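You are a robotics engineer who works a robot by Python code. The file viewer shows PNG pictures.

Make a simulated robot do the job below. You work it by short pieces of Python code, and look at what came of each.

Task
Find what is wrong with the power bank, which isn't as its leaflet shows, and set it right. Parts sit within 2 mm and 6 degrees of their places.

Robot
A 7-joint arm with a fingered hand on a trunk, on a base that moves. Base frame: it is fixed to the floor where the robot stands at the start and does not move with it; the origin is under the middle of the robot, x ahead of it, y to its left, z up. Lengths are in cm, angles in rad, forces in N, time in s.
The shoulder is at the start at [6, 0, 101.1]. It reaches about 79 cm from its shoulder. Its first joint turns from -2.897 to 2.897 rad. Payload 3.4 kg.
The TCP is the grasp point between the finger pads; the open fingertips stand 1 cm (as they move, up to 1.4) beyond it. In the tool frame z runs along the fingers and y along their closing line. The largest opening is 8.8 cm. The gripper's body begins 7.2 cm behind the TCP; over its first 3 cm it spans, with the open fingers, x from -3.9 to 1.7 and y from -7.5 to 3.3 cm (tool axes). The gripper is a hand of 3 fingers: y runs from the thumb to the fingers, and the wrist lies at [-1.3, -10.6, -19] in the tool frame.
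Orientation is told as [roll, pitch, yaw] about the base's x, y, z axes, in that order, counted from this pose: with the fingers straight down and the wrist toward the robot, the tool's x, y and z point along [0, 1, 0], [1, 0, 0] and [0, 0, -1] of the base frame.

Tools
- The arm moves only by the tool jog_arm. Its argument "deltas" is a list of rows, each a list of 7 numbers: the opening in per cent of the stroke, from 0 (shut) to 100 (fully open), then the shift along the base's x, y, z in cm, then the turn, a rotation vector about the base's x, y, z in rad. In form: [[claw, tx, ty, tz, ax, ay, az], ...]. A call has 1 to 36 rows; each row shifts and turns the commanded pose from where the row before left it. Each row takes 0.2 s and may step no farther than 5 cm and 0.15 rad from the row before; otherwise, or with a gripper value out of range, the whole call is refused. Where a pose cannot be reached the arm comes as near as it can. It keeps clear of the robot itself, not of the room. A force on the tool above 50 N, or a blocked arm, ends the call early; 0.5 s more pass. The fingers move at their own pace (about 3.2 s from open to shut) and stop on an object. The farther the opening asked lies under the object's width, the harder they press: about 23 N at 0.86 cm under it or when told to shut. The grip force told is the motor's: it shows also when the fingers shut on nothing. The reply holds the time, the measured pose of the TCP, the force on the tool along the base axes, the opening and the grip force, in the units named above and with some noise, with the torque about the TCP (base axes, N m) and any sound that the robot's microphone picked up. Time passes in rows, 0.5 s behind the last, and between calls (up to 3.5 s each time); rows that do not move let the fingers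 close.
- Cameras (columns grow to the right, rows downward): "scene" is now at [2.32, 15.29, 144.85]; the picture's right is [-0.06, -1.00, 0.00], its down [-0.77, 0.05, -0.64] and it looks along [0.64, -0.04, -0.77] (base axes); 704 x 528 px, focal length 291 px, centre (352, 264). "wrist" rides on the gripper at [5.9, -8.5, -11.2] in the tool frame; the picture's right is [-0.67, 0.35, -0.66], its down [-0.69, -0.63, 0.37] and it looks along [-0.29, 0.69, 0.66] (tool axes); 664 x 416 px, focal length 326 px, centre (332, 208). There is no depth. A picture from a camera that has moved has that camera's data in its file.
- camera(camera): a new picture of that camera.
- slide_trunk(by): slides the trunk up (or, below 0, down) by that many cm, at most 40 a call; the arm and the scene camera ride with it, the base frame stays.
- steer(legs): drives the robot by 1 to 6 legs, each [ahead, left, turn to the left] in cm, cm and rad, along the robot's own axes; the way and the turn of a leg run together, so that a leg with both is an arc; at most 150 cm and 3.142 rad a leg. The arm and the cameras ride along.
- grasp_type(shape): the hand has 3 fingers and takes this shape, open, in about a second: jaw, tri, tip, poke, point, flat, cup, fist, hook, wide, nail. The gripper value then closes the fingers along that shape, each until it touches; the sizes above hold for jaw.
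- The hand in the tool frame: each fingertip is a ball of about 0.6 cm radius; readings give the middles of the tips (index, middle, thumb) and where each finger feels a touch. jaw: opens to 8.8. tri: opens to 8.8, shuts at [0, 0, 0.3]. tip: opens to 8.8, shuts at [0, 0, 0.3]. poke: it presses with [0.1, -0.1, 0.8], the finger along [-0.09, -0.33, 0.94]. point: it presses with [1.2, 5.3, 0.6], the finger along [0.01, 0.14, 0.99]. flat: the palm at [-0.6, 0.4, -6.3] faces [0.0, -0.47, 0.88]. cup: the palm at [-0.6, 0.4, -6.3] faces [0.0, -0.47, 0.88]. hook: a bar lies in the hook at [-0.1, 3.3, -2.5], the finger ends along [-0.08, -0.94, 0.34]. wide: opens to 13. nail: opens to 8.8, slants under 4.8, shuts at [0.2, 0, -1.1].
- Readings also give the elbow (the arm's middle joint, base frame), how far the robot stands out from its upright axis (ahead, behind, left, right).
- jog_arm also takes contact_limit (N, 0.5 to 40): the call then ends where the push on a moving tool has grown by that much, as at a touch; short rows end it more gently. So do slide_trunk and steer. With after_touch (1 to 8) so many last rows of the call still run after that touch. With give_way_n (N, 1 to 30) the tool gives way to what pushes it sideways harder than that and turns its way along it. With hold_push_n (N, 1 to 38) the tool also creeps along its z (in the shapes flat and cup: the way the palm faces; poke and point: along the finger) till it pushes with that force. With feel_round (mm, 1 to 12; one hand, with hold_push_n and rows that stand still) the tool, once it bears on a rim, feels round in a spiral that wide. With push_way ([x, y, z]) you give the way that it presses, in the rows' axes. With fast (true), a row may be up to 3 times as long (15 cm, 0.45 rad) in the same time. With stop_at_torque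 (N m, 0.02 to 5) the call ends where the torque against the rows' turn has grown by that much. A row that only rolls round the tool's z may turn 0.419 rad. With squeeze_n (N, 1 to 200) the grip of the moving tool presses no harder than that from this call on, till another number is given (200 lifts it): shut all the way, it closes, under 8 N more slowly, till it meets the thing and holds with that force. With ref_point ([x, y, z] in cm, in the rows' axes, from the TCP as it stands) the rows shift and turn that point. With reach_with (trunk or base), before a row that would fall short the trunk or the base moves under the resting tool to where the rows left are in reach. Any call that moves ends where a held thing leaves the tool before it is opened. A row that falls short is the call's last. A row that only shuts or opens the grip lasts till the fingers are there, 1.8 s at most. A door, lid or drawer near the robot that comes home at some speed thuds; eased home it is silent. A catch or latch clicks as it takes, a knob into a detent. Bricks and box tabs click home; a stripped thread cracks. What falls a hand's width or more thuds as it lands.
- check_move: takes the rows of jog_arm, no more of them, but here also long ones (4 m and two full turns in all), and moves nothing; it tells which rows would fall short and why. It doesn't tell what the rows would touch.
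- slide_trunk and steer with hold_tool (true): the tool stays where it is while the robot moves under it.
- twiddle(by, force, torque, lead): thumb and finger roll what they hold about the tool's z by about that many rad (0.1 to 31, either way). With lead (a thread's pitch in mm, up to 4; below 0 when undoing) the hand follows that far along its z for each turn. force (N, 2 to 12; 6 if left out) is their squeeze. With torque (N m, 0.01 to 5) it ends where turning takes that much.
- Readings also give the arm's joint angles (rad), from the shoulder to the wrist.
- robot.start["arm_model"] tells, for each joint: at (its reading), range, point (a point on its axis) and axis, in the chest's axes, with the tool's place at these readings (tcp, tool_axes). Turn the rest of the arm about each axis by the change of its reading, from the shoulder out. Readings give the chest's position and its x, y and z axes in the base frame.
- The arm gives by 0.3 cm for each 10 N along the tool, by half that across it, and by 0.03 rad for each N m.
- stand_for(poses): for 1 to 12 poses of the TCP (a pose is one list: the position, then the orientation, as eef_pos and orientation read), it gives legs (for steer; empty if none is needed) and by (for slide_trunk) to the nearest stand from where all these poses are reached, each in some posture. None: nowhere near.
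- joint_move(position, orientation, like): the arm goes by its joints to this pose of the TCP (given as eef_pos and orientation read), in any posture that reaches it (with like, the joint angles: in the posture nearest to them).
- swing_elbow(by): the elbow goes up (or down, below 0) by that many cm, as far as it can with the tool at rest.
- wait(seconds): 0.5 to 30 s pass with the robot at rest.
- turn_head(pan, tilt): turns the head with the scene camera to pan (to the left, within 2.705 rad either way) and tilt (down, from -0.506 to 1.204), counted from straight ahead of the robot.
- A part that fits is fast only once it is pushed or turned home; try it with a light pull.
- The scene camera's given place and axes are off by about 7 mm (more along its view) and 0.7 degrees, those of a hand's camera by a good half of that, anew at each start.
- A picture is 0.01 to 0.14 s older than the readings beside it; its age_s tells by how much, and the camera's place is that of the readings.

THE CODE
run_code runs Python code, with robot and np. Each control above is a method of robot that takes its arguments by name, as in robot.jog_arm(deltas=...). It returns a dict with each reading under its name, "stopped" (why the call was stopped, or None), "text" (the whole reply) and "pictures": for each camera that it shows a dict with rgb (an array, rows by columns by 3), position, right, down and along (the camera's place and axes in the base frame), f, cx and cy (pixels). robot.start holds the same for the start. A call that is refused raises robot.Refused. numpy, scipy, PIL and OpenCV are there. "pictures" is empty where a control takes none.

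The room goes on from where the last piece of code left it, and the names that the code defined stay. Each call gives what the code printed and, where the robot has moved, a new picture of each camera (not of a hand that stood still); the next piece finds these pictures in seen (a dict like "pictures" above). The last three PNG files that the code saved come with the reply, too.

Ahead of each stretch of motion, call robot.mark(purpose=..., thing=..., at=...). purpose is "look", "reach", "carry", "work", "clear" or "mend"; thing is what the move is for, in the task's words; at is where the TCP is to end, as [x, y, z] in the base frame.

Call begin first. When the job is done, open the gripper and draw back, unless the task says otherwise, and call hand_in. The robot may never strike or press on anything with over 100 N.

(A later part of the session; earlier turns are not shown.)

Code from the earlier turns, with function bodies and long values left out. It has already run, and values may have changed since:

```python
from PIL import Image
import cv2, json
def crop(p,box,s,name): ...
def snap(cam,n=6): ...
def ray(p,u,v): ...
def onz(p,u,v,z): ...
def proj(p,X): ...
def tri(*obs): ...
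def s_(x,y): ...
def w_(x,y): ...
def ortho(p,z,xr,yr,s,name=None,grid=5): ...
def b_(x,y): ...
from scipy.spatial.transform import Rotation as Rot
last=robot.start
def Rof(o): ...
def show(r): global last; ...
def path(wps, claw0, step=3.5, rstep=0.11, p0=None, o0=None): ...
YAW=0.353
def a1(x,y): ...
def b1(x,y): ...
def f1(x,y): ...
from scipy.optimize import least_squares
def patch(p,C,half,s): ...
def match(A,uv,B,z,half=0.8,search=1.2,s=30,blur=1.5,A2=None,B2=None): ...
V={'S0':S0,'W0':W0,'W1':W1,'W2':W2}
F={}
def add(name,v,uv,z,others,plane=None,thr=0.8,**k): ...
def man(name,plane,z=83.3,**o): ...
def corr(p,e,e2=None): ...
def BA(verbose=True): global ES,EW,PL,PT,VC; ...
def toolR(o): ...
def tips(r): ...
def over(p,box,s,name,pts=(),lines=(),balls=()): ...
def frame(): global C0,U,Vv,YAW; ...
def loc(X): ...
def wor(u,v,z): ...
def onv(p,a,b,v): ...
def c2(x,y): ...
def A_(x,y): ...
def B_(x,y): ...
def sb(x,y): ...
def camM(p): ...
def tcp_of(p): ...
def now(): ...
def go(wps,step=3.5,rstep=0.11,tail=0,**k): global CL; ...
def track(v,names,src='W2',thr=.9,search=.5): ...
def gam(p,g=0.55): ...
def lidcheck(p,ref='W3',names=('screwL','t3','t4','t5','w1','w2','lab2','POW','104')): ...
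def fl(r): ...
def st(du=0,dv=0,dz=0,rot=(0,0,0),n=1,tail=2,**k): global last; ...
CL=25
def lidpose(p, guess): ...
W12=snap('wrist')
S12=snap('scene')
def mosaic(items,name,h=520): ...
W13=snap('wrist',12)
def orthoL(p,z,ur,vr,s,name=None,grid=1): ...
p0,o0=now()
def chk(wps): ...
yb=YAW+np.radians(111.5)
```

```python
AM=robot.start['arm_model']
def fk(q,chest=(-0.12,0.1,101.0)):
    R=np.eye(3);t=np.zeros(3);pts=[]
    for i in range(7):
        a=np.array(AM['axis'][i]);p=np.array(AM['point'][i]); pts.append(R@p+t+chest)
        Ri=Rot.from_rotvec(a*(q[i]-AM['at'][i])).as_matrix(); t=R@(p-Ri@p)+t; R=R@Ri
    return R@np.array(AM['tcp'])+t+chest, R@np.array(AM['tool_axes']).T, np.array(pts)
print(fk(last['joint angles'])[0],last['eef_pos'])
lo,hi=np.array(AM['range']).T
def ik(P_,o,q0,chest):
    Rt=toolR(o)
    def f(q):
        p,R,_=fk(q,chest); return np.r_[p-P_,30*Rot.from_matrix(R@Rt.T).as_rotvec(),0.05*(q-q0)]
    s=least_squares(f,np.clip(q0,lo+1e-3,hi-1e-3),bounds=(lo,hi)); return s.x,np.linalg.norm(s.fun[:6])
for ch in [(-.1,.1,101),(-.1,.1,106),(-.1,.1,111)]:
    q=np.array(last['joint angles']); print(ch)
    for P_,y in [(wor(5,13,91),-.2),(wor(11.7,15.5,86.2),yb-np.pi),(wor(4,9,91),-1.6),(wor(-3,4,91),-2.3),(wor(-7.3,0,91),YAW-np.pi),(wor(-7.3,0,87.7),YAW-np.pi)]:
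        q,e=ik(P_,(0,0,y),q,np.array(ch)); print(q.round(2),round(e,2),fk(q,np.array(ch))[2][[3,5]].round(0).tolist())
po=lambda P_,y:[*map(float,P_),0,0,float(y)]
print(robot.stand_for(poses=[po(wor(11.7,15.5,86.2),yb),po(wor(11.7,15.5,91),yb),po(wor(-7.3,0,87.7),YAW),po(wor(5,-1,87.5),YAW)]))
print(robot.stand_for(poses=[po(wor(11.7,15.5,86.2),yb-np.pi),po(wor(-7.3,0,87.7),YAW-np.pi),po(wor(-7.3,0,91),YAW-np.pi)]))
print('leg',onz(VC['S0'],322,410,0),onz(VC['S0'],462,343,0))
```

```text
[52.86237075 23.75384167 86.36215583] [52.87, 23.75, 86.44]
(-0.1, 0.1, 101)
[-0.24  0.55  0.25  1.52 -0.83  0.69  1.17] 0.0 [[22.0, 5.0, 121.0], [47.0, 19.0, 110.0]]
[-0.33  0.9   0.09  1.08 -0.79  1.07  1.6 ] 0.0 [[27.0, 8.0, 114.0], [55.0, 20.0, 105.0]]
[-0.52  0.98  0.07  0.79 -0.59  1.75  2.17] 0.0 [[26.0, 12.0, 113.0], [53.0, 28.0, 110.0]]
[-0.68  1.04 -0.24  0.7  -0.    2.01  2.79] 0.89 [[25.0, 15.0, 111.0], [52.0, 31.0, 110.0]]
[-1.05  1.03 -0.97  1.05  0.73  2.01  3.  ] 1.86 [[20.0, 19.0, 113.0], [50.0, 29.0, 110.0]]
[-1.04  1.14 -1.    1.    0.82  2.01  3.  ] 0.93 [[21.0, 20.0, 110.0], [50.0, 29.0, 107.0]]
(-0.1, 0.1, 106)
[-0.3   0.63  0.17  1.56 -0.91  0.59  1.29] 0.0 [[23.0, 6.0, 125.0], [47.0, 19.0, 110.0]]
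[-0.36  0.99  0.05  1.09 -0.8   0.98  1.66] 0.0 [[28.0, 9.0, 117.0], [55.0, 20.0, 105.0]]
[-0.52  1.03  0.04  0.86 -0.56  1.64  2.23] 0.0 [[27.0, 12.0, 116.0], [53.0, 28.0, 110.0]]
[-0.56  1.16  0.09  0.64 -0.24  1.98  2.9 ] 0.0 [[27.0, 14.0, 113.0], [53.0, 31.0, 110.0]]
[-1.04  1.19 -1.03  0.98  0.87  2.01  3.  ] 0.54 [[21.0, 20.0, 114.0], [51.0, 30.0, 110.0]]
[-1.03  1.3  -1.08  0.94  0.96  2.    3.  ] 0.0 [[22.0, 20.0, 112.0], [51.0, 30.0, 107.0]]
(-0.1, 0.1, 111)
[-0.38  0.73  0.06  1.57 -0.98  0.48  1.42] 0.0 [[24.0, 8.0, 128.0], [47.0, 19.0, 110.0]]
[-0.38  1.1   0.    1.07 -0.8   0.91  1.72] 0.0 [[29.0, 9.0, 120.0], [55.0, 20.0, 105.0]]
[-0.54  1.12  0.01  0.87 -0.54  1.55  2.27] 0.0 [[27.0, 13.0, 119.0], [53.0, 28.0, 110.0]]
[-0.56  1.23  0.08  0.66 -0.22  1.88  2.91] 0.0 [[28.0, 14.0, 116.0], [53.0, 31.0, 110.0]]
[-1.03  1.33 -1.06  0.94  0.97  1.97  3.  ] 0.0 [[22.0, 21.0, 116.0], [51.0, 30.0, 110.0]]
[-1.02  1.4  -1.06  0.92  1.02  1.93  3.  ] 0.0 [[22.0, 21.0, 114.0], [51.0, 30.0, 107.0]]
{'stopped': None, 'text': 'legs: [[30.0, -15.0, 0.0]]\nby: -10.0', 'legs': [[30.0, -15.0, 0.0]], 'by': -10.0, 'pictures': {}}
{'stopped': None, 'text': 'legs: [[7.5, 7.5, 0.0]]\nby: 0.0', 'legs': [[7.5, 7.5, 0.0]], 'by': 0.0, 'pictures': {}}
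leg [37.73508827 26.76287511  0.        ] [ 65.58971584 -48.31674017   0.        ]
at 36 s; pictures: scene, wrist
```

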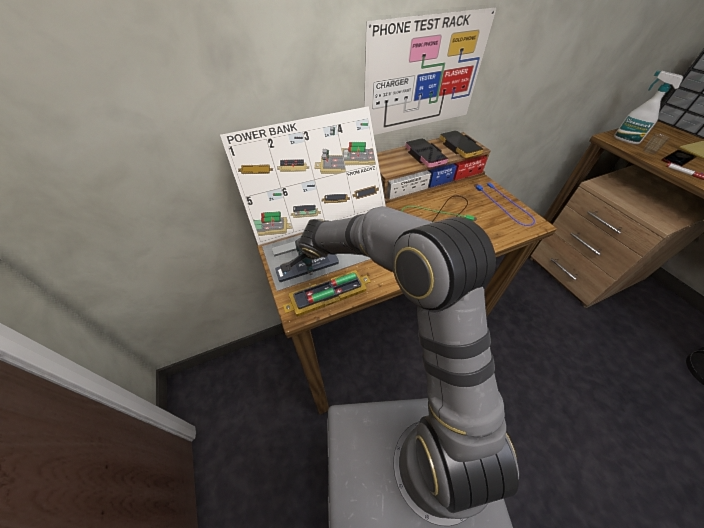

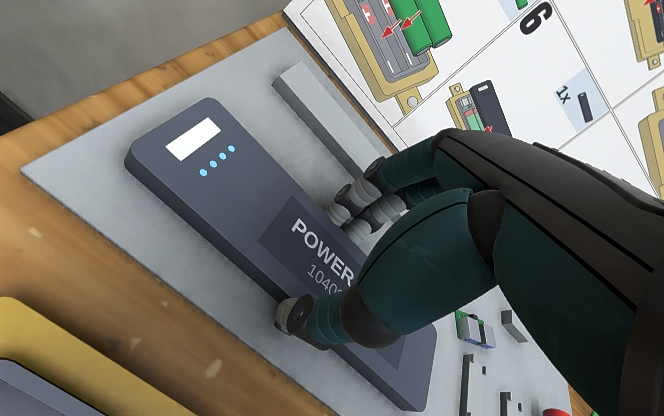

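```python
print('base corner',[onz(VC['S0'],328,405,z).round(1) for z in (20,30,40)])
for ch in [(0,0,101),(6,-4,101),(8,0,101),(9,-5,101),(12,-6,101),(12,-6,106)]:
    q=np.array(last['joint angles']); print(ch)
    for i,(P_,y) in enumerate([(wor(-2,10.3,90),YAW),(wor(5,13,91),1.0),(wor(9,14,92),1.7),(wor(11.7,15.5,91),yb),(wor(11.7,15.5,86.2),yb),(wor(4,9,91),1.6),(wor(-3,4,91),.9),(wor(-7.3,0,87.7),YAW),(wor(5,-1,87.5),YAW)]):
        q,e=ik(P_,(0,0,y),q,np.array(ch))
        if i in (3,4,7,8): print(' ',i,q.round(2),round(e,2),fk(q,np.array(ch))[2][[3,5]].round(0).tolist())
```

```text
base corner [array([34.5, 22.8, 20. ]), array([31.8, 22.2, 30. ]), array([29.2, 21.6, 40. ])]
(0, 0, 101)
  3 [ 0.04  1.35  1.07  0.24 -0.46  1.85 -1.99] 6.47 [[32.0, 2.0, 105.0], [63.0, 5.0, 110.0]]
  4 [ 0.01  1.4   0.8   0.24 -0.23  1.79 -2.06] 6.02 [[32.0, 2.0, 103.0], [63.0, 5.0, 105.0]]
  7 [-0.65  1.36  1.09  0.03 -1.29  1.53  0.32] 19.35 [[25.0, 18.0, 105.0], [50.0, 35.0, 112.0]]
  8 [-0.26  1.36  1.45  0.03 -1.39  1.54 -0.08] 21.45 [[30.0, 10.0, 106.0], [60.0, 16.0, 113.0]]
(6, -4, 101)
  3 [-0.05  1.34  1.    0.24 -0.36  1.89 -1.91] 1.97 [[38.0, 0.0, 105.0], [68.0, 5.0, 110.0]]
  4 [-0.06  1.41  0.86  0.24 -0.26  1.83 -1.97] 1.51 [[38.0, 0.0, 103.0], [69.0, 5.0, 105.0]]
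  7 [-0.87  1.37  1.19  0.03 -1.51  1.61  0.54] 20.5 [[26.0, 18.0, 105.0], [47.0, 40.0, 112.0]]
  8 [-0.48  1.35  1.55  0.03 -1.63  1.63  0.14] 24.67 [[33.0, 11.0, 107.0], [61.0, 23.0, 114.0]]
(8, 0, 101)
  3 [ 0.1   1.36  1.32  0.37 -0.65  1.93 -1.89] 0.0 [[40.0, 1.0, 106.0], [70.0, 6.0, 110.0]]
  4 [ 0.19  1.42  1.31  0.55 -0.66  1.8  -1.89] 0.0 [[40.0, -2.0, 104.0], [70.0, 6.0, 105.0]]
  7 [ 0.76 -0.37  1.53  2.39  0.32  0.19  0.24] 0.0 [[10.0, 9.0, 125.0], [32.0, 20.0, 107.0]]
  8 [ 0.17 -0.18  0.54  2.56  0.65  0.11 -0.58] 0.0 [[13.0, 2.0, 127.0], [35.0, 8.0, 106.0]]
(9, -5, 101)
  3 [ 0.07  1.36  1.39  0.47 -0.68  1.85 -1.77] 0.0 [[41.0, -3.0, 106.0], [70.0, 6.0, 110.0]]
  4 [ 0.13  1.42  1.37  0.6  -0.69  1.74 -1.78] 0.0 [[41.0, -5.0, 104.0], [70.0, 6.0, 105.0]]
  7 [ 0.89 -0.45  1.77  2.25  0.23  0.26  0.47] 0.0 [[10.0, 6.0, 124.0], [32.0, 20.0, 107.0]]
  8 [ 0.5  -0.2   1.06  2.5   0.19  0.11  0.08] 0.0 [[13.0, -1.0, 127.0], [35.0, 8.0, 106.0]]
(12, -6, 101)
  3 [ 0.28  1.34  1.49  0.9  -0.69  1.7  -1.6 ] 0.0 [[43.0, -10.0, 107.0], [70.0, 6.0, 110.0]]
  4 [ 0.3   1.41  1.45  0.96 -0.73  1.61 -1.64] 0.0 [[44.0, -10.0, 105.0], [70.0, 6.0, 105.0]]
  7 [ 0.73 -0.48  1.7   2.28  0.15  0.29  0.63] 0.0 [[11.0, 5.0, 124.0], [32.0, 20.0, 107.0]]
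  8 [ 0.31 -0.29  0.98  2.57  0.15  0.13  0.23] 0.15 [[14.0, -2.0, 127.0], [35.0, 9.0, 107.0]]
(12, -6, 106)
  3 [-0.23  0.97 -0.03  0.96 -2.57 -1.56  0.95] 0.0 [[41.0, -1.0, 118.0], [70.0, 6.0, 110.0]]
  4 [-0.23  1.05 -0.02  0.98 -2.57 -1.48  0.9 ] 0.0 [[42.0, -1.0, 116.0], [70.0, 6.0, 105.0]]
  7 [-0.91  0.25  0.18  2.3  -1.42  0.46  2.  ] 0.0 [[23.0, 2.0, 130.0], [32.0, 20.0, 107.0]]
  8 [-0.2   0.06  0.5   2.57 -1.91  0.25  2.19] 0.7 [[22.0, -3.0, 132.0], [36.0, 9.0, 107.0]]
at 36 s; pictures: none, as the robot has not moved
```

```python
LIDREST=tcp_of(W13)
robot.mark(purpose='clear',thing='power bank lid',at=[52.9,23.75,91.5])
CL=62
show(robot.jog_arm(deltas=[[CL,0,0,0,0,0,0],[CL,0,0,1.0,0,0,0],[CL,0,0,2,0,0,0],[CL,0,0,2,0,0,0]]))
W14=snap('wrist'); LP=lidpose(W14,LIDREST[0]-wor(0,0,88.05))
robot.mark(purpose='reach',thing='circuit board',at=wor(11.7,15.5,86.2).tolist())
r=show(robot.steer(legs=[[9.5,-5,0]])); print(r['text'])
W15=snap('wrist'); S15=snap('scene'); lidpose(W15,LIDREST[0]-wor(0,0,88.05)) if False else None
p0,o0=now()
chk([(wor(11.7,15.5,91),(0,0,yb),60),(wor(11.7,15.5,86.2),(0,0,yb),60),(wor(11.7,15.5,90),(0,0,yb),60),(wor(-7.3,0,91),(0,0,YAW),60),(wor(-7.3,0,87.7),(0,0,YAW),60),(wor(5,-1,87.5),(0,0,YAW),60)])
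```

```text
{'stopped': None, 'clock': 37.9, 'eef_pos': [52.89, 23.68, 91.31], 'orientation': [-0.004, -0.003, 0.349], 'ft_force': [0.0, -0.1, -0.1], 'ft_torque': [-0.01, 0.03, 0.0], 'opening': 5.71, 'finger_force': 0.0, 'fingertips': [[0.5, 3.27, 0.41], [-0.91, 3.46, 0.3], [-0.02, -3.42, 0.24]]}
lid [-1.97 10.35 -1.62] [-0.009 -0.009 -0.021] n 9 rms 0.18 | tcp [-1.92 10.38 91.15] [-0.004 -0.003  0.349] | lid top - tcp [-0.05 -0.03 -4.69]
{'stopped': None, 'clock': 39.4, 'eef_pos': [62.64, 18.74, 91.07], 'orientation': [-0.006, -0.002, 0.349], 'ft_force': [-0.3, -0.4, 0.2], 'ft_torque': [0.04, 0.01, 0.0], 'opening': 5.71, 'finger_force': 0.0, 'fingertips': [[0.5, 3.27, 0.41], [-0.91, 3.46, 0.3], [-0.02, -3.42, 0.24]]}
clock: 39.4
eef_pos: [62.64, 18.74, 91.07]
orientation: [-0.006, -0.002, 0.349]
ft_force: [-0.3, -0.4, 0.2]
ft_torque: [0.04, 0.01, 0.0]
opening: 5.71
finger_force: 0.0
shape: jaw
fingertips: [[0.5, 3.27, 0.41], [-0.91, 3.46, 0.3], [-0.02, -3.42, 0.24]]
joint angles: [-0.037, 0.461, 0.529, 1.712, -0.7, 0.449, 0.641]
elbow: [29.89, -3.13, 123.18]
trunk travel left (down, up): [-48.4, 10.6]
robot x, y, heading: [9.78, -5.06, -0.002]
stands out: [59.0, 26.0, 27.9, 27.9]
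chest position: [9.7, -4.88, 101.11]
chest axes: [[1.0, -0.0024, 0.0001], [0.0024, 1.0, -0.0008], [0.0, 0.0008, 1.0]]
head pan, tilt: [-0.063, 0.874]
19 every row is in reach
fingertips at the last pose, as now bent (base frame): [[47.5, 14.9, 87.2], [48.0, 13.6, 87.3], [41.3, 12.1, 87.3]]
at 39 s; pictures: scene, wrist
```

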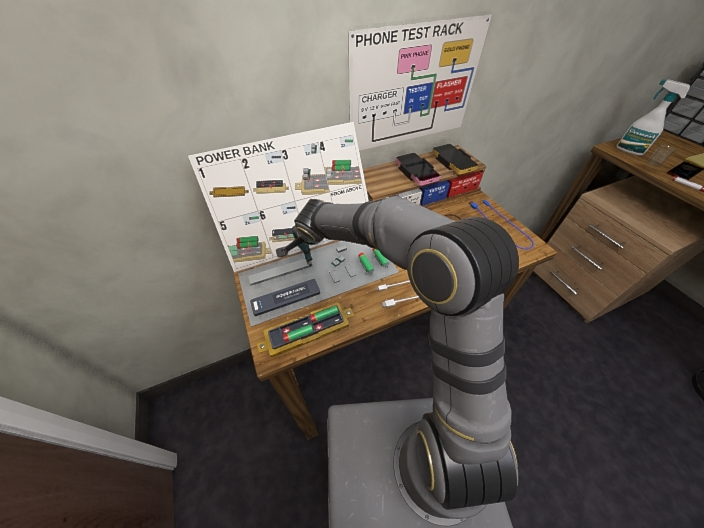

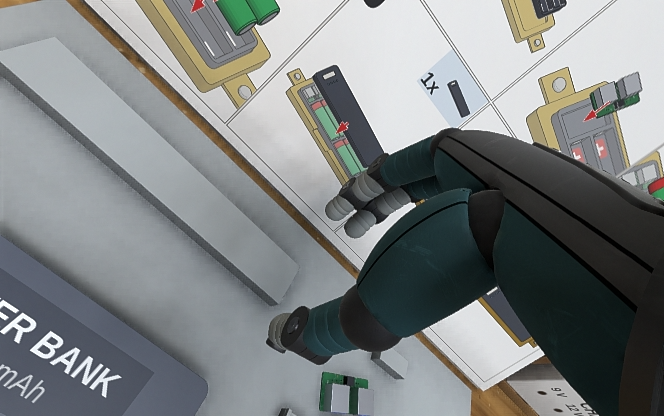

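```python
s15=corr(S15,ES); w15=corr(W15,EW)
over(s15,(230,235,430,385),6,'a.png',[PT[k] for k in ['screwL','screwR','matNL','matFL','m0','c1end','c2end']])
for a,b in [((220,135),(189,155)),((367.8,106.7),(354,121.5)),((258,244.7),(235.5,273))]:
    X,e=tri((VC['S0'],*a),(s15,*b)); print(loc(X),e)
crop(W15,(520,50,664,190),7,'b.png')
Image.fromarray(np.hstack([orthoL(w15,z,(8,15),(13,20),90) for z in [85.38,86.2]])).save('c.png')
```

```text
[-12.65  41.1  110.59] [0.02, 0.02]
[ 31.5   43.55 109.53] [0.06, 0.06]
[-12.47  23.57  85.77] [0.25, 0.25]
at 39 s; pictures: a.png, b.png, c.png
```

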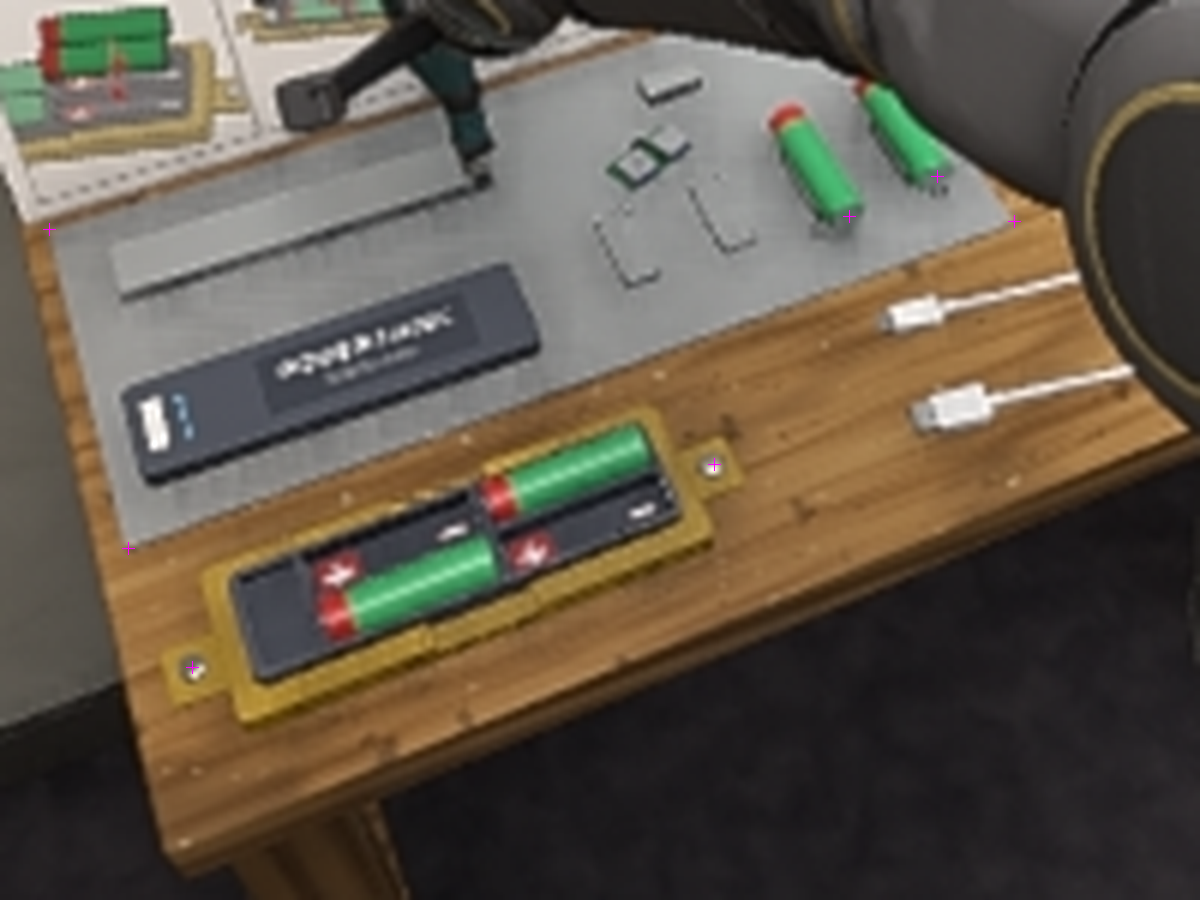

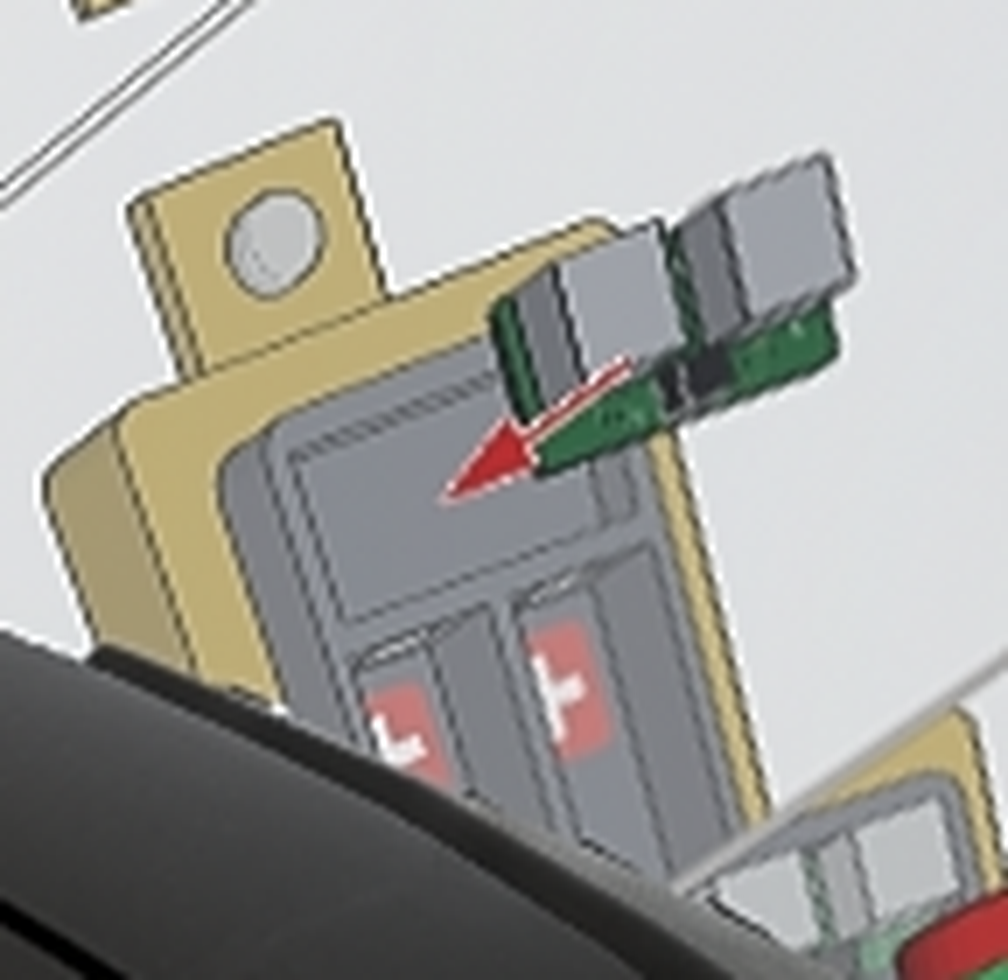

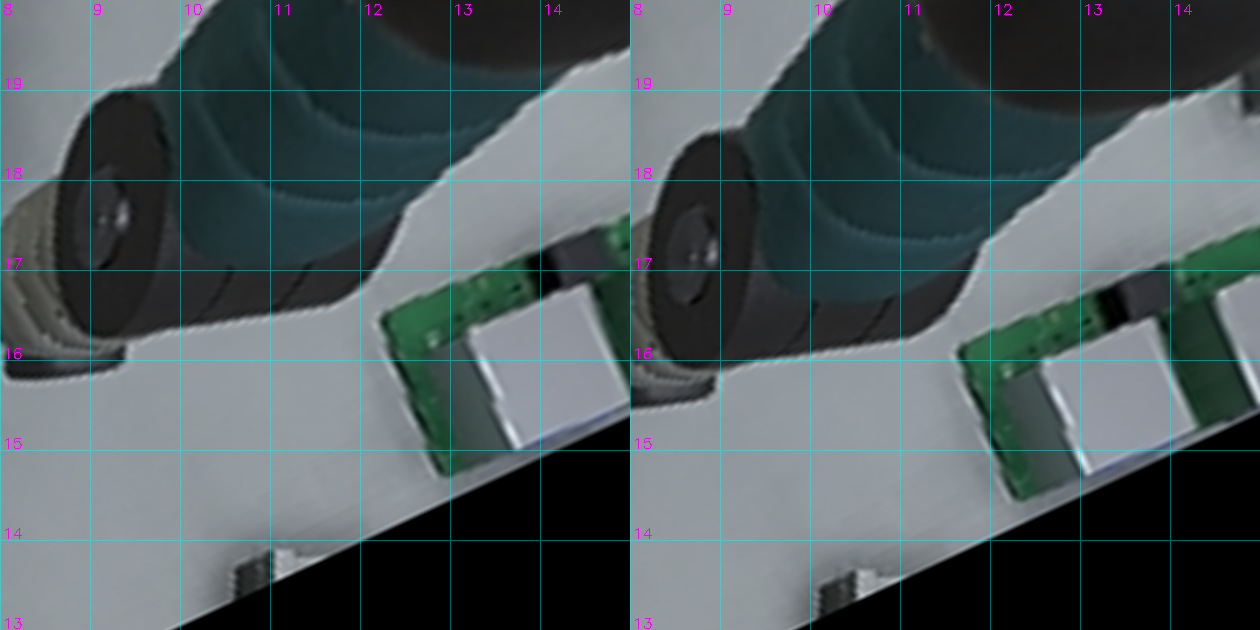

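```python
w14=corr(W14,EW)
Image.fromarray(np.vstack([np.hstack([orthoL(p,85.4,(5,20),(7,22),34,grid=2) for p in row]) for row in [[VC['S0'],corr(S12,ES),s15],[VC['W13'],w14,w15]]])).save('a.png')
crop(W14,(0,0,664,416),1.5,'b.png')
print(tcp_of(W14),tcp_of(W15))
```

```text
(array([53.00612562, 23.70432235, 91.1534916 ]), array([-0.00359418, -0.00261273,  0.34922551])) (array([62.78452426, 18.71540379, 91.12496709]), array([-0.00177257, -0.00523674,  0.34842216]))
at 39 s; pictures: a.png, b.png
```

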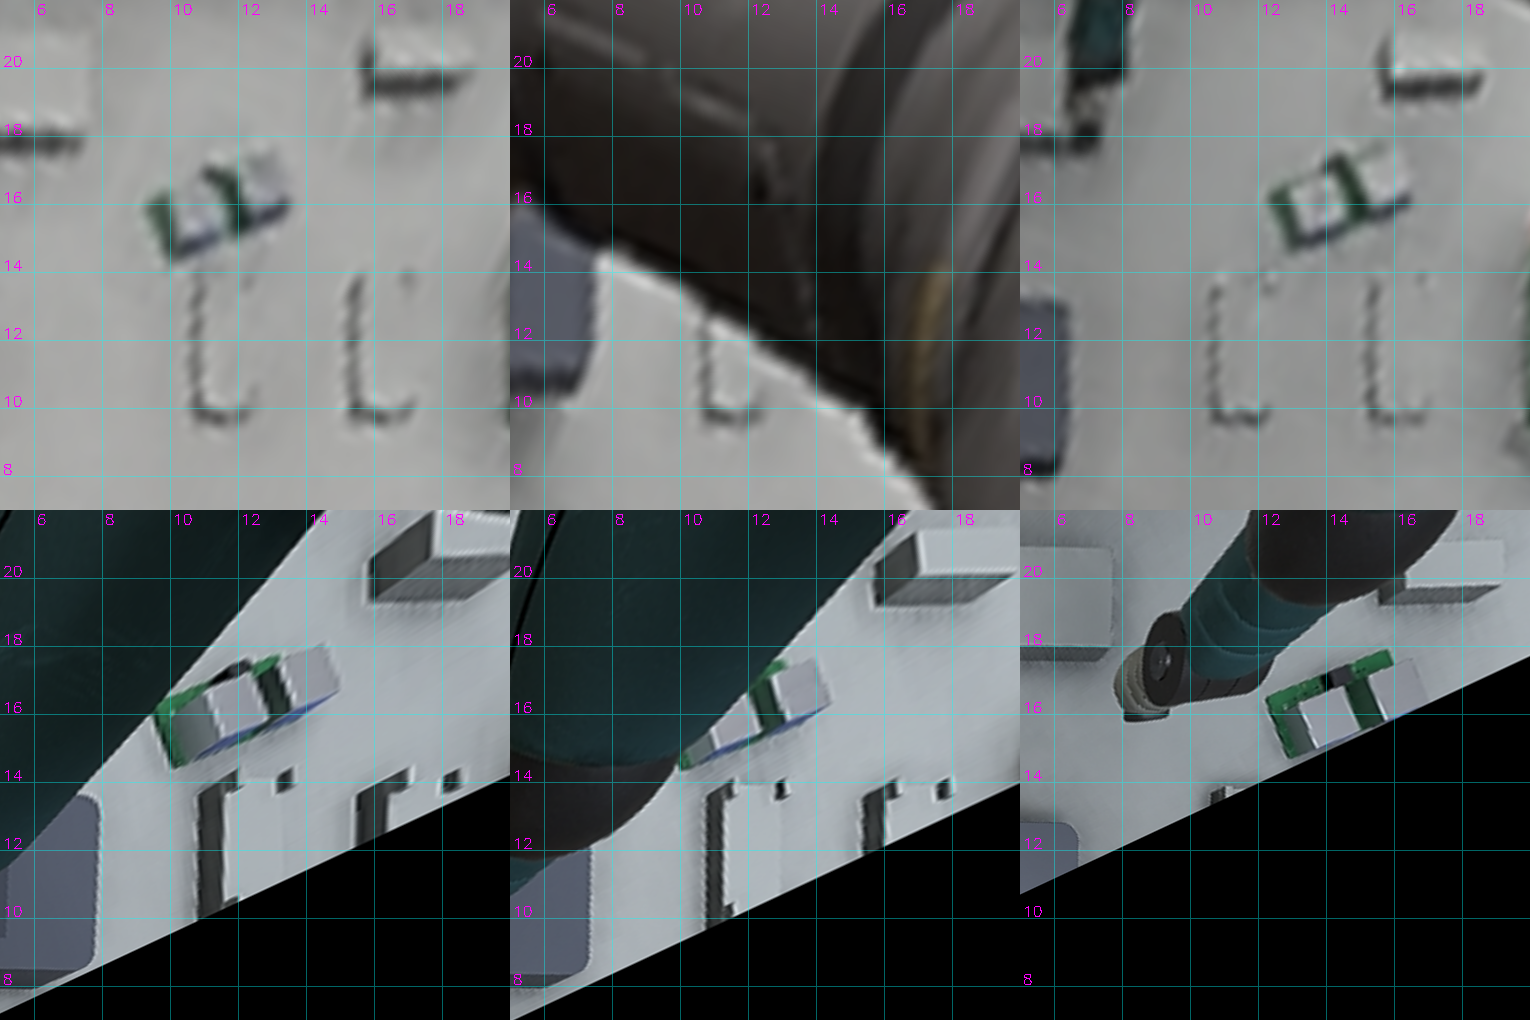

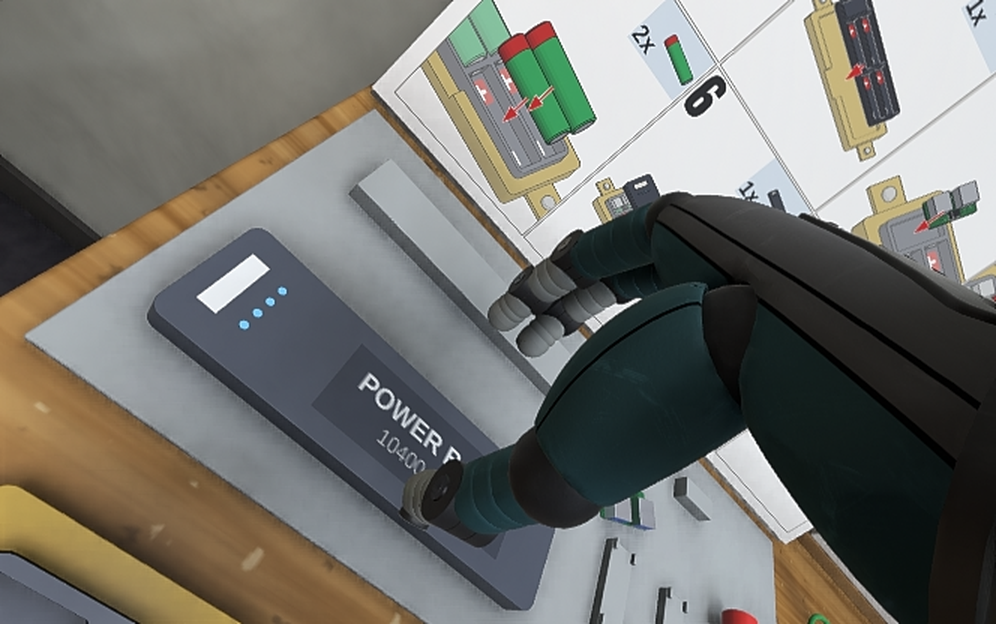

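```python
BC=np.array([14.4,16.28]); ab=np.radians(21.3); fr=np.array([np.sin(ab),-np.cos(ab)])
g=BC+fr*0.45; yb=YAW+np.pi/2+ab
rows=path([(wor(*g,89.5),(0,0,yb),58),(wor(*g,86.1),(0,0,yb),58)],62,8,.3,p0,o0)
t=robot.check_move(deltas=rows)['text']; print(t)
if t.startswith('every'):
    robot.mark(purpose='reach',thing='circuit board',at=wor(*g,86.2).tolist())
    go([(wor(g[0]-1.2,g[1],91),(0,0,yb-0.25),58),(wor(*g,89),(0,0,yb),58,1.0)],rstep=.125,tail=2); print(last['joint angles'],last['elbow'])
    W16=snap('wrist',10); S16=snap('scene'); w16=corr(W16,EW); print(loc(tcp_of(W16)[0]),tcp_of(W16)[1],g,yb)
    crop(W16,(0,0,664,416),2,'a.png')
    Image.fromarray(np.hstack([orthoL(w16,z,(11,18),(13,20),90) for z in [85.38,86.2]])).save('c.png')
```

```text
every row is in reach
fingertips at the last pose, as now bent (base frame): [[61.1, 12.2, 85.8], [62.1, 13.2, 85.9], [65.9, 7.5, 85.9]]
{'stopped': None, 'clock': 43.4, 'eef_pos': [63.54, 10.14, 88.95], 'orientation': [-0.006, 0.0, 2.289], 'ft_force': [0.0, -0.8, 0.0], 'ft_torque': [0.0, -0.01, 0.02], 'opening': 5.17, 'finger_force': 0.1, 'fingertips': [[0.47, 3.09, 0.36], [-0.9, 3.02, 0.29], [0.03, -3.15, 0.32]]}
   mean force: [-0.29, -0.25, -0.1]
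[0.154, 1.337, 1.236, 0.572, -0.545, 1.785, -1.834] [41.48, -6.08, 105.92]
[14.56 15.8  88.99] [-2.74182043e-03  1.35230145e-03  2.29003888e+00] [14.56346305 15.86073895] 2.2918821007108625
at 43 s; pictures: scene, wrist, a.png, c.png
```

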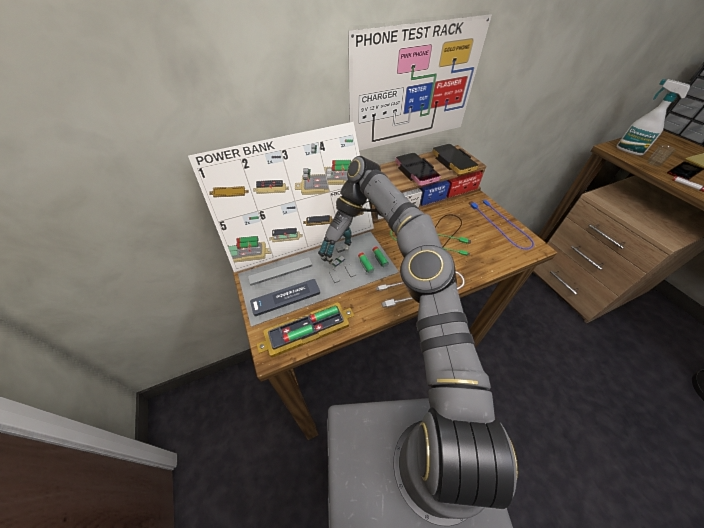

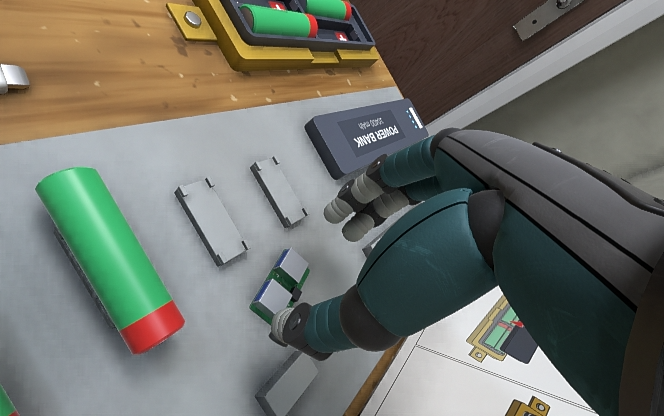

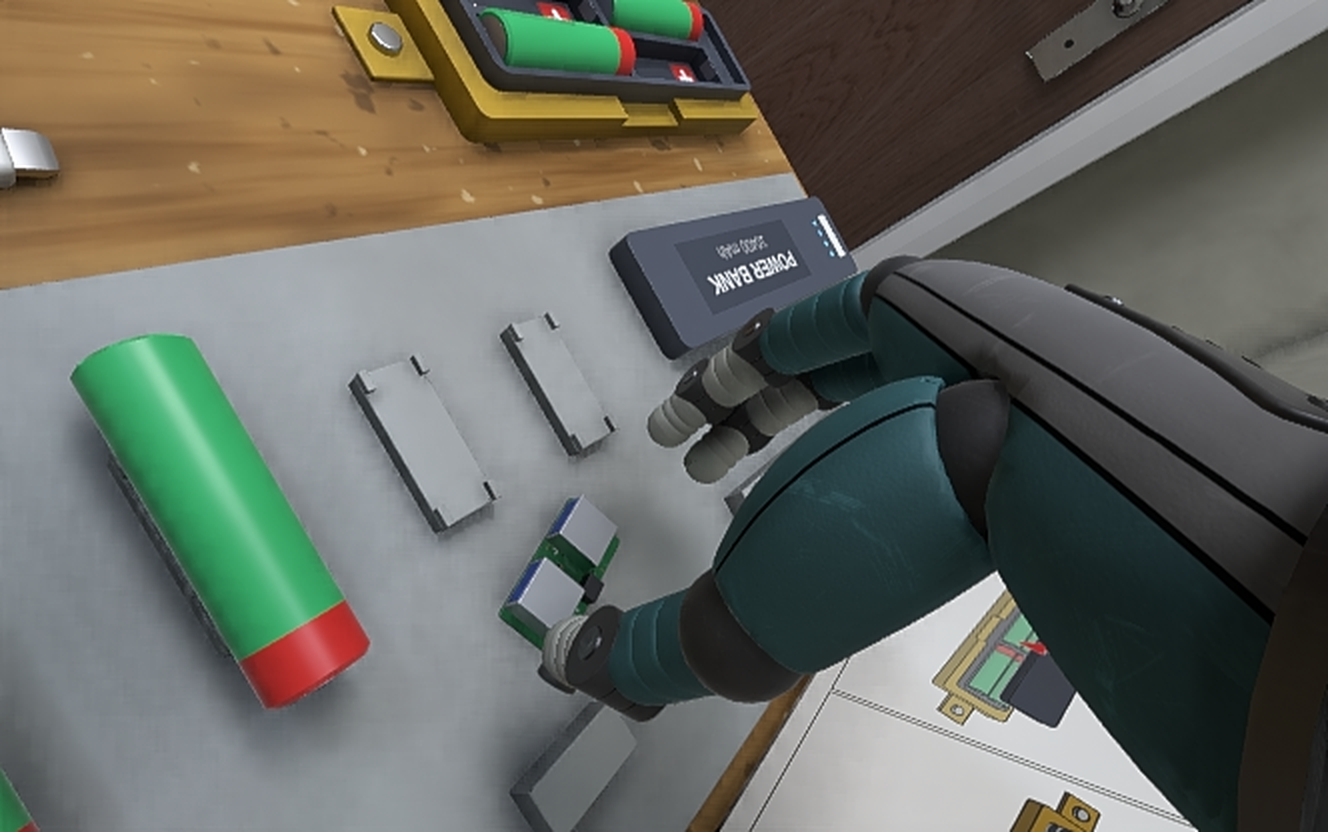

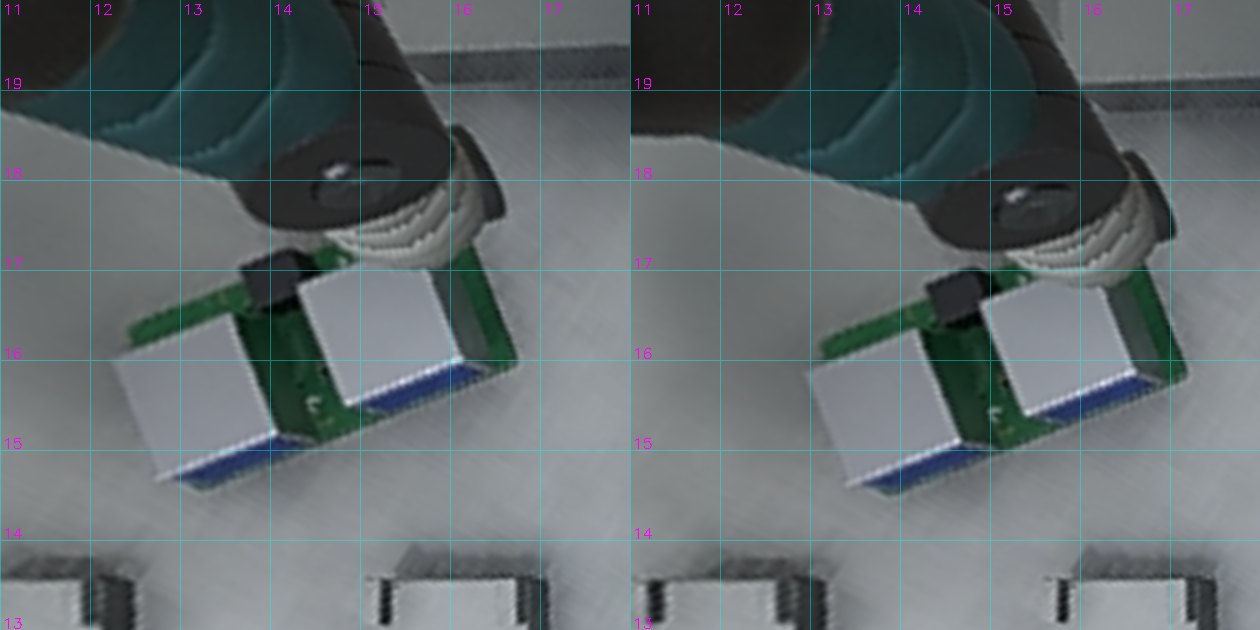

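```python
for n,w in [('W14',W14),('W15',W15),('W16',W16)]: V[n]=w; VC[n]=corr(w,EW)
V['S15']=S15; VC['S15']=s15
def feat(name,v,uv,plane,views,z=None,half=.6,thr=.88,search=.6,blur=2):
    z=PL[plane] if z is None else z
    F[name]={'obs':{v:np.array(uv,float)},'plane':plane,'z':z}; out=[]
    X=onz(VC[v],*uv,z)
    for o in views:
        q0=proj(VC[o],X)
        if (X-VC[o]['position'])@VC[o]['along']<3 or not(8<q0[0]<656 and 8<q0[1]<408): continue
        q,sc=match(VC[v],uv,VC[o],z,half=half,search=search,blur=blur)
        if sc>thr: F[name]['obs'][o]=q; out.append((o,round(sc,2),(loc(onz(VC[o],*q,z))-loc(X))[:2].round(2).tolist()))
    print(name,loc(X),out)
ws=['W0','W1','W2','W3','W5','W12','W13','W14','W15']
for i,(x,y) in enumerate([(467,196),(545,204),(637,187),(364,98),(196,167),(362,152),(660,143)]): feat('u%d'%i,'W16',(x/2,y/2),'table',ws)
F['screwR']['obs']['W16']=np.array((385/2,36/2))
for i,(x,y) in enumerate([(41,407),(155,531),(252,559)]): feat('v%d'%i,'W14',(x/1.5,y/1.5),'table',[w for w in ws+['W16'] if w!='W14'])
for v in ['W12','W13','W14']: track(v,['matNL','matFL'])
crop(W16,(160,140,330,280),7,'a.png'); crop(W14,(380,305,480,416),9,'b.png'); crop(W15,(265,335,425,416),7,'c.png')
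```

```text
u0 [10.59  5.06 85.05] []
u1 [ 7.62  5.67 85.05] []
u2 [ 2.19  5.47 85.05] []
u3 [12.19  1.69 85.05] [('W1', 0.94, [-0.16, 0.04])]
u4 [17.45  3.64 85.05] [('W1', 0.98, [-0.17, -0.04]), ('W2', 0.99, [-0.2, -0.04]), ('W3', 0.98, [-0.2, -0.03]), ('W5', 0.98, [-0.2, -0.04])]
u5 [13.21  3.42 85.05] [('W2', 0.99, [-0.22, -0.02])]
u6 [-1.12  3.53 85.05] []
v0 [-10.12   5.05  85.05] [('W1', 0.93, [-0.09, -0.06]), ('W2', 0.94, [-0.06, -0.1]), ('W3', 0.94, [-0.07, -0.1]), ('W12', 0.98, [-0.08, -0.03]), ('W13', 0.97, [-0.06, 0.02]), ('W16', 0.93, [0.02, -0.16])]
v1 [-5.91  4.16 85.05] [('W12', 0.99, [-0.08, 0.03]), ('W13', 0.99, [-0.12, 0.05]), ('W16', 0.96, [0.04, -0.09])]
v2 [-3.29  4.84 85.05] [('W1', 0.99, [-0.06, -0.06]), ('W12', 0.99, [-0.11, -0.04]), ('W13', 0.99, [-0.09, -0.03]), ('W16', 0.98, [0.07, -0.11])]
matFL 0.92; 
matFL 0.93; 
matFL 0.92;
at 43 s; pictures: a.png, b.png, c.png
```

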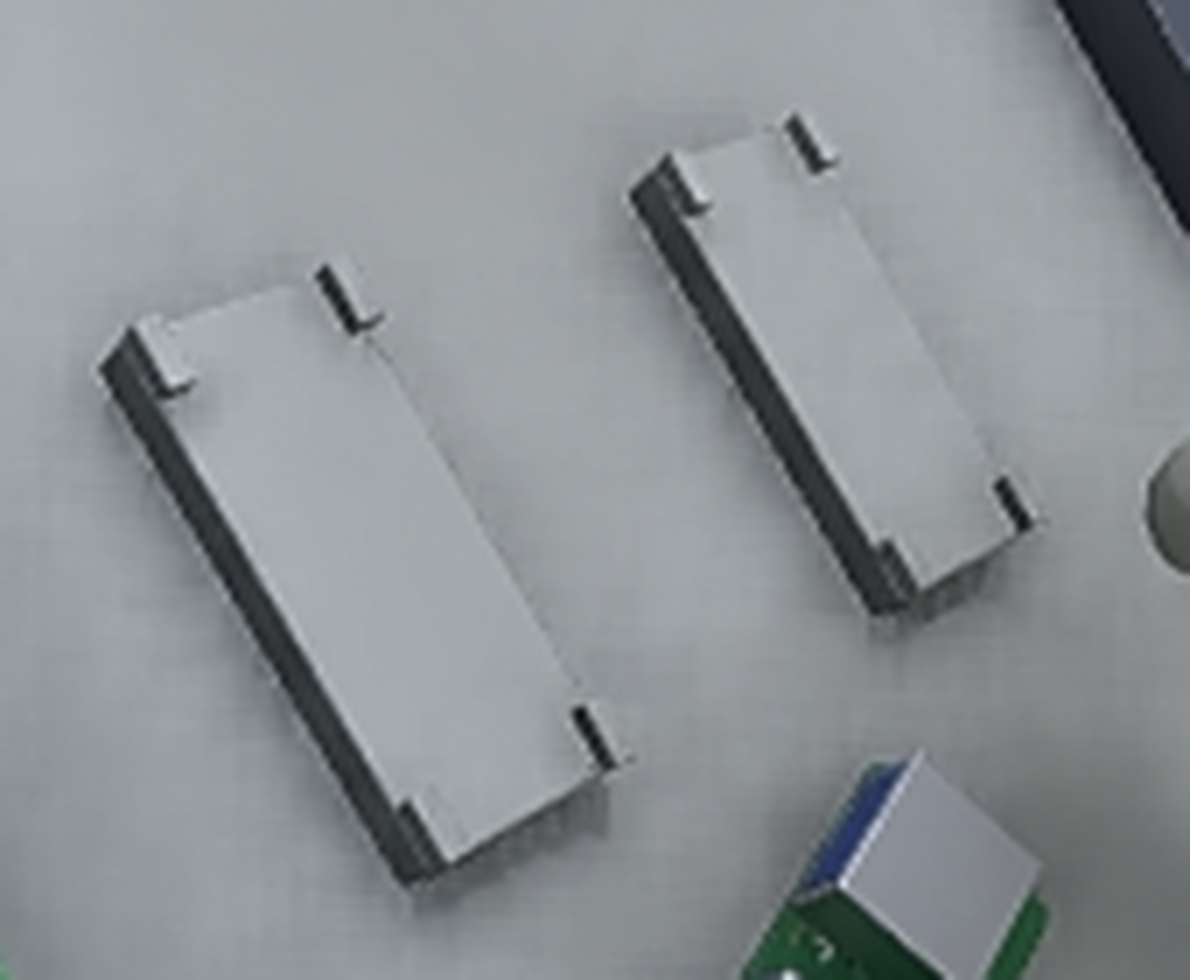

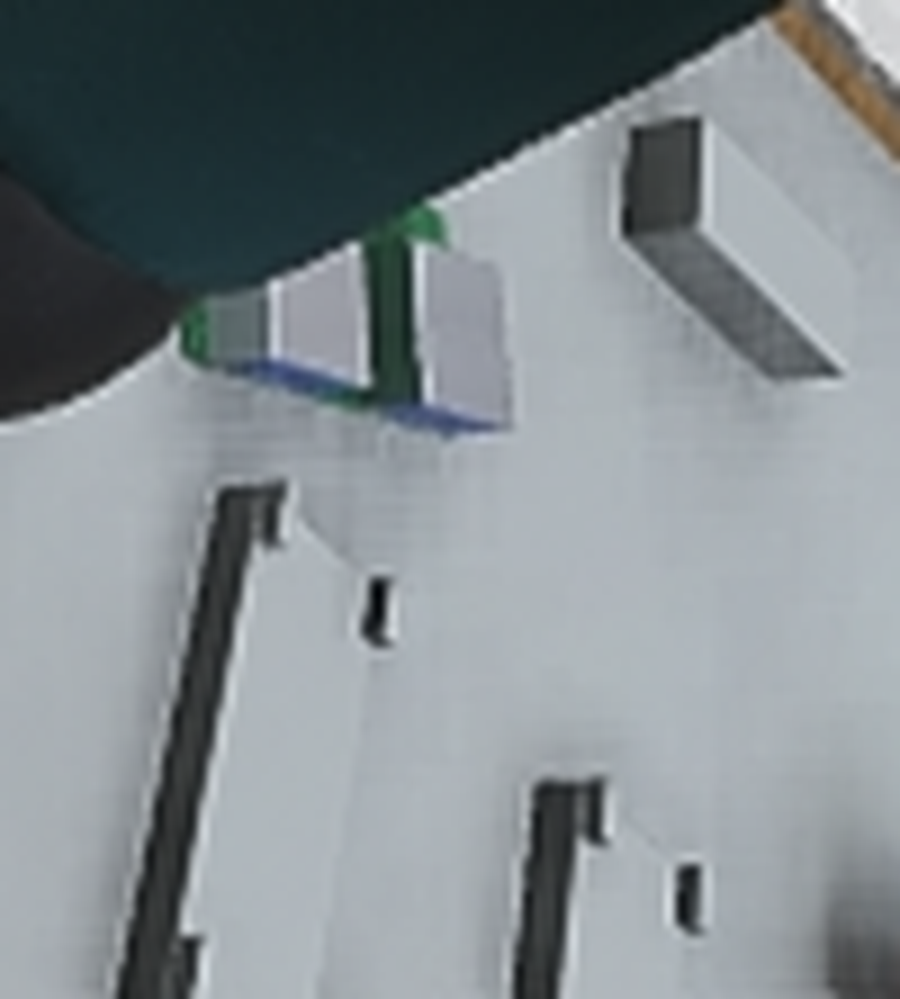

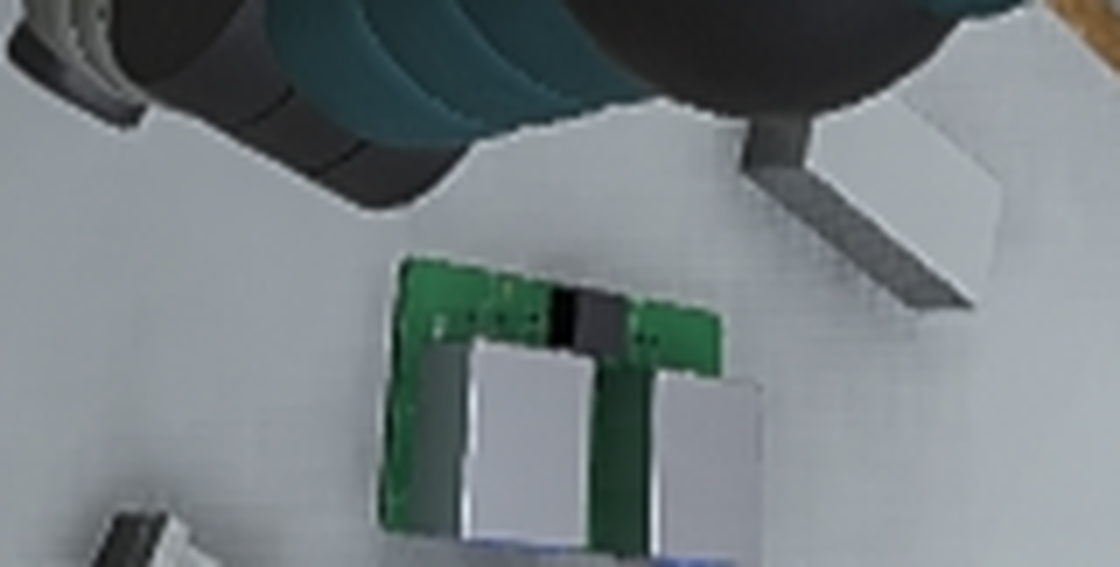

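```python
a16=lambda x,y:(160+x/7,140+y/7); b14=lambda x,y:(380+x/9,305+y/9); c15=lambda x,y:(265+x/7,335+y/7)
o16=lambda u,v:tuple(proj(w16,wor(u,v,86.2)))
px=lambda x,y:(11+(x-630)/90,20-y/90)
man('sA1','sock',86.1,W16=o16(*px(806,373)),W15=c15(473,338))
man('sA2','sock',86.1,W16=o16(*px(917,329)),W15=c15(596,360))
man('sA3','sock',86.1,W16=o16(*px(962,440)),W15=c15(588,549))
man('sA4','sock',86.1,W16=o16(*px(849,484)),W15=c15(463,538))
man('sB1','sock',86.1,W16=o16(*px(980,303)),W15=c15(655,370))
man('sB4','sock',86.1,W16=o16(*px(1026,416)),W15=c15(650,558))
man('rsNR','mat',85.2,W16=(510/2,794/2),W15=c15(912,308),W14=b14(778,380))
man('rsNL','mat',85.2,W15=c15(741,170),W14=b14(622,236))
BA(False)
for k in ['sA1','sA2','sA3','sA4','sB1','sB4','screwL','screwR']: print(k,loc(PT[k]))
w16=VC['W16']
Image.fromarray(np.hstack([orthoL(w16,z,(11,18),(13,20),90) for z in [PL['mat']+.16,PL['sock']]])).save('c.png')
orthoL(gam(w16,.7),86.7,(17,28),(6,17),80,'a.png')
crop(gam(W16,.6),(200,0,400,90),7,'b.png')
```

```text
cost 66.88073348137681 410 
ES [ 0.1944 -0.4243 -2.0406  0.0055  0.0037  0.0073] 
EW [-4.890e-02  3.517e-01  3.647e-01 -2.100e-03  1.100e-03  2.000e-04] [0.0803 0.058  0.0832 0.0015 0.0012 0.001 ] 
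 {'lid': np.float64(88.07), 'mat': np.float64(85.28), 'screw': np.float64(85.49), 'sock': np.float64(86.03), 'table': np.float64(84.98)} [0.11 0.12 0.12 0.12 0.12]
sA1 [12.8  15.98 86.03]
sA2 [14.07 16.46 86.04]
sA3 [14.57 15.21 86.04]
sA4 [13.31 14.71 86.04]
sB1 [14.76 16.75 86.03]
sB4 [15.27 15.47 86.03]
screwL [-1.052e+01  2.000e-02  8.549e+01]
screwR [ 1.061e+01 -4.000e-02  8.549e+01]
at 43 s; pictures: c.png, a.png, b.png
```

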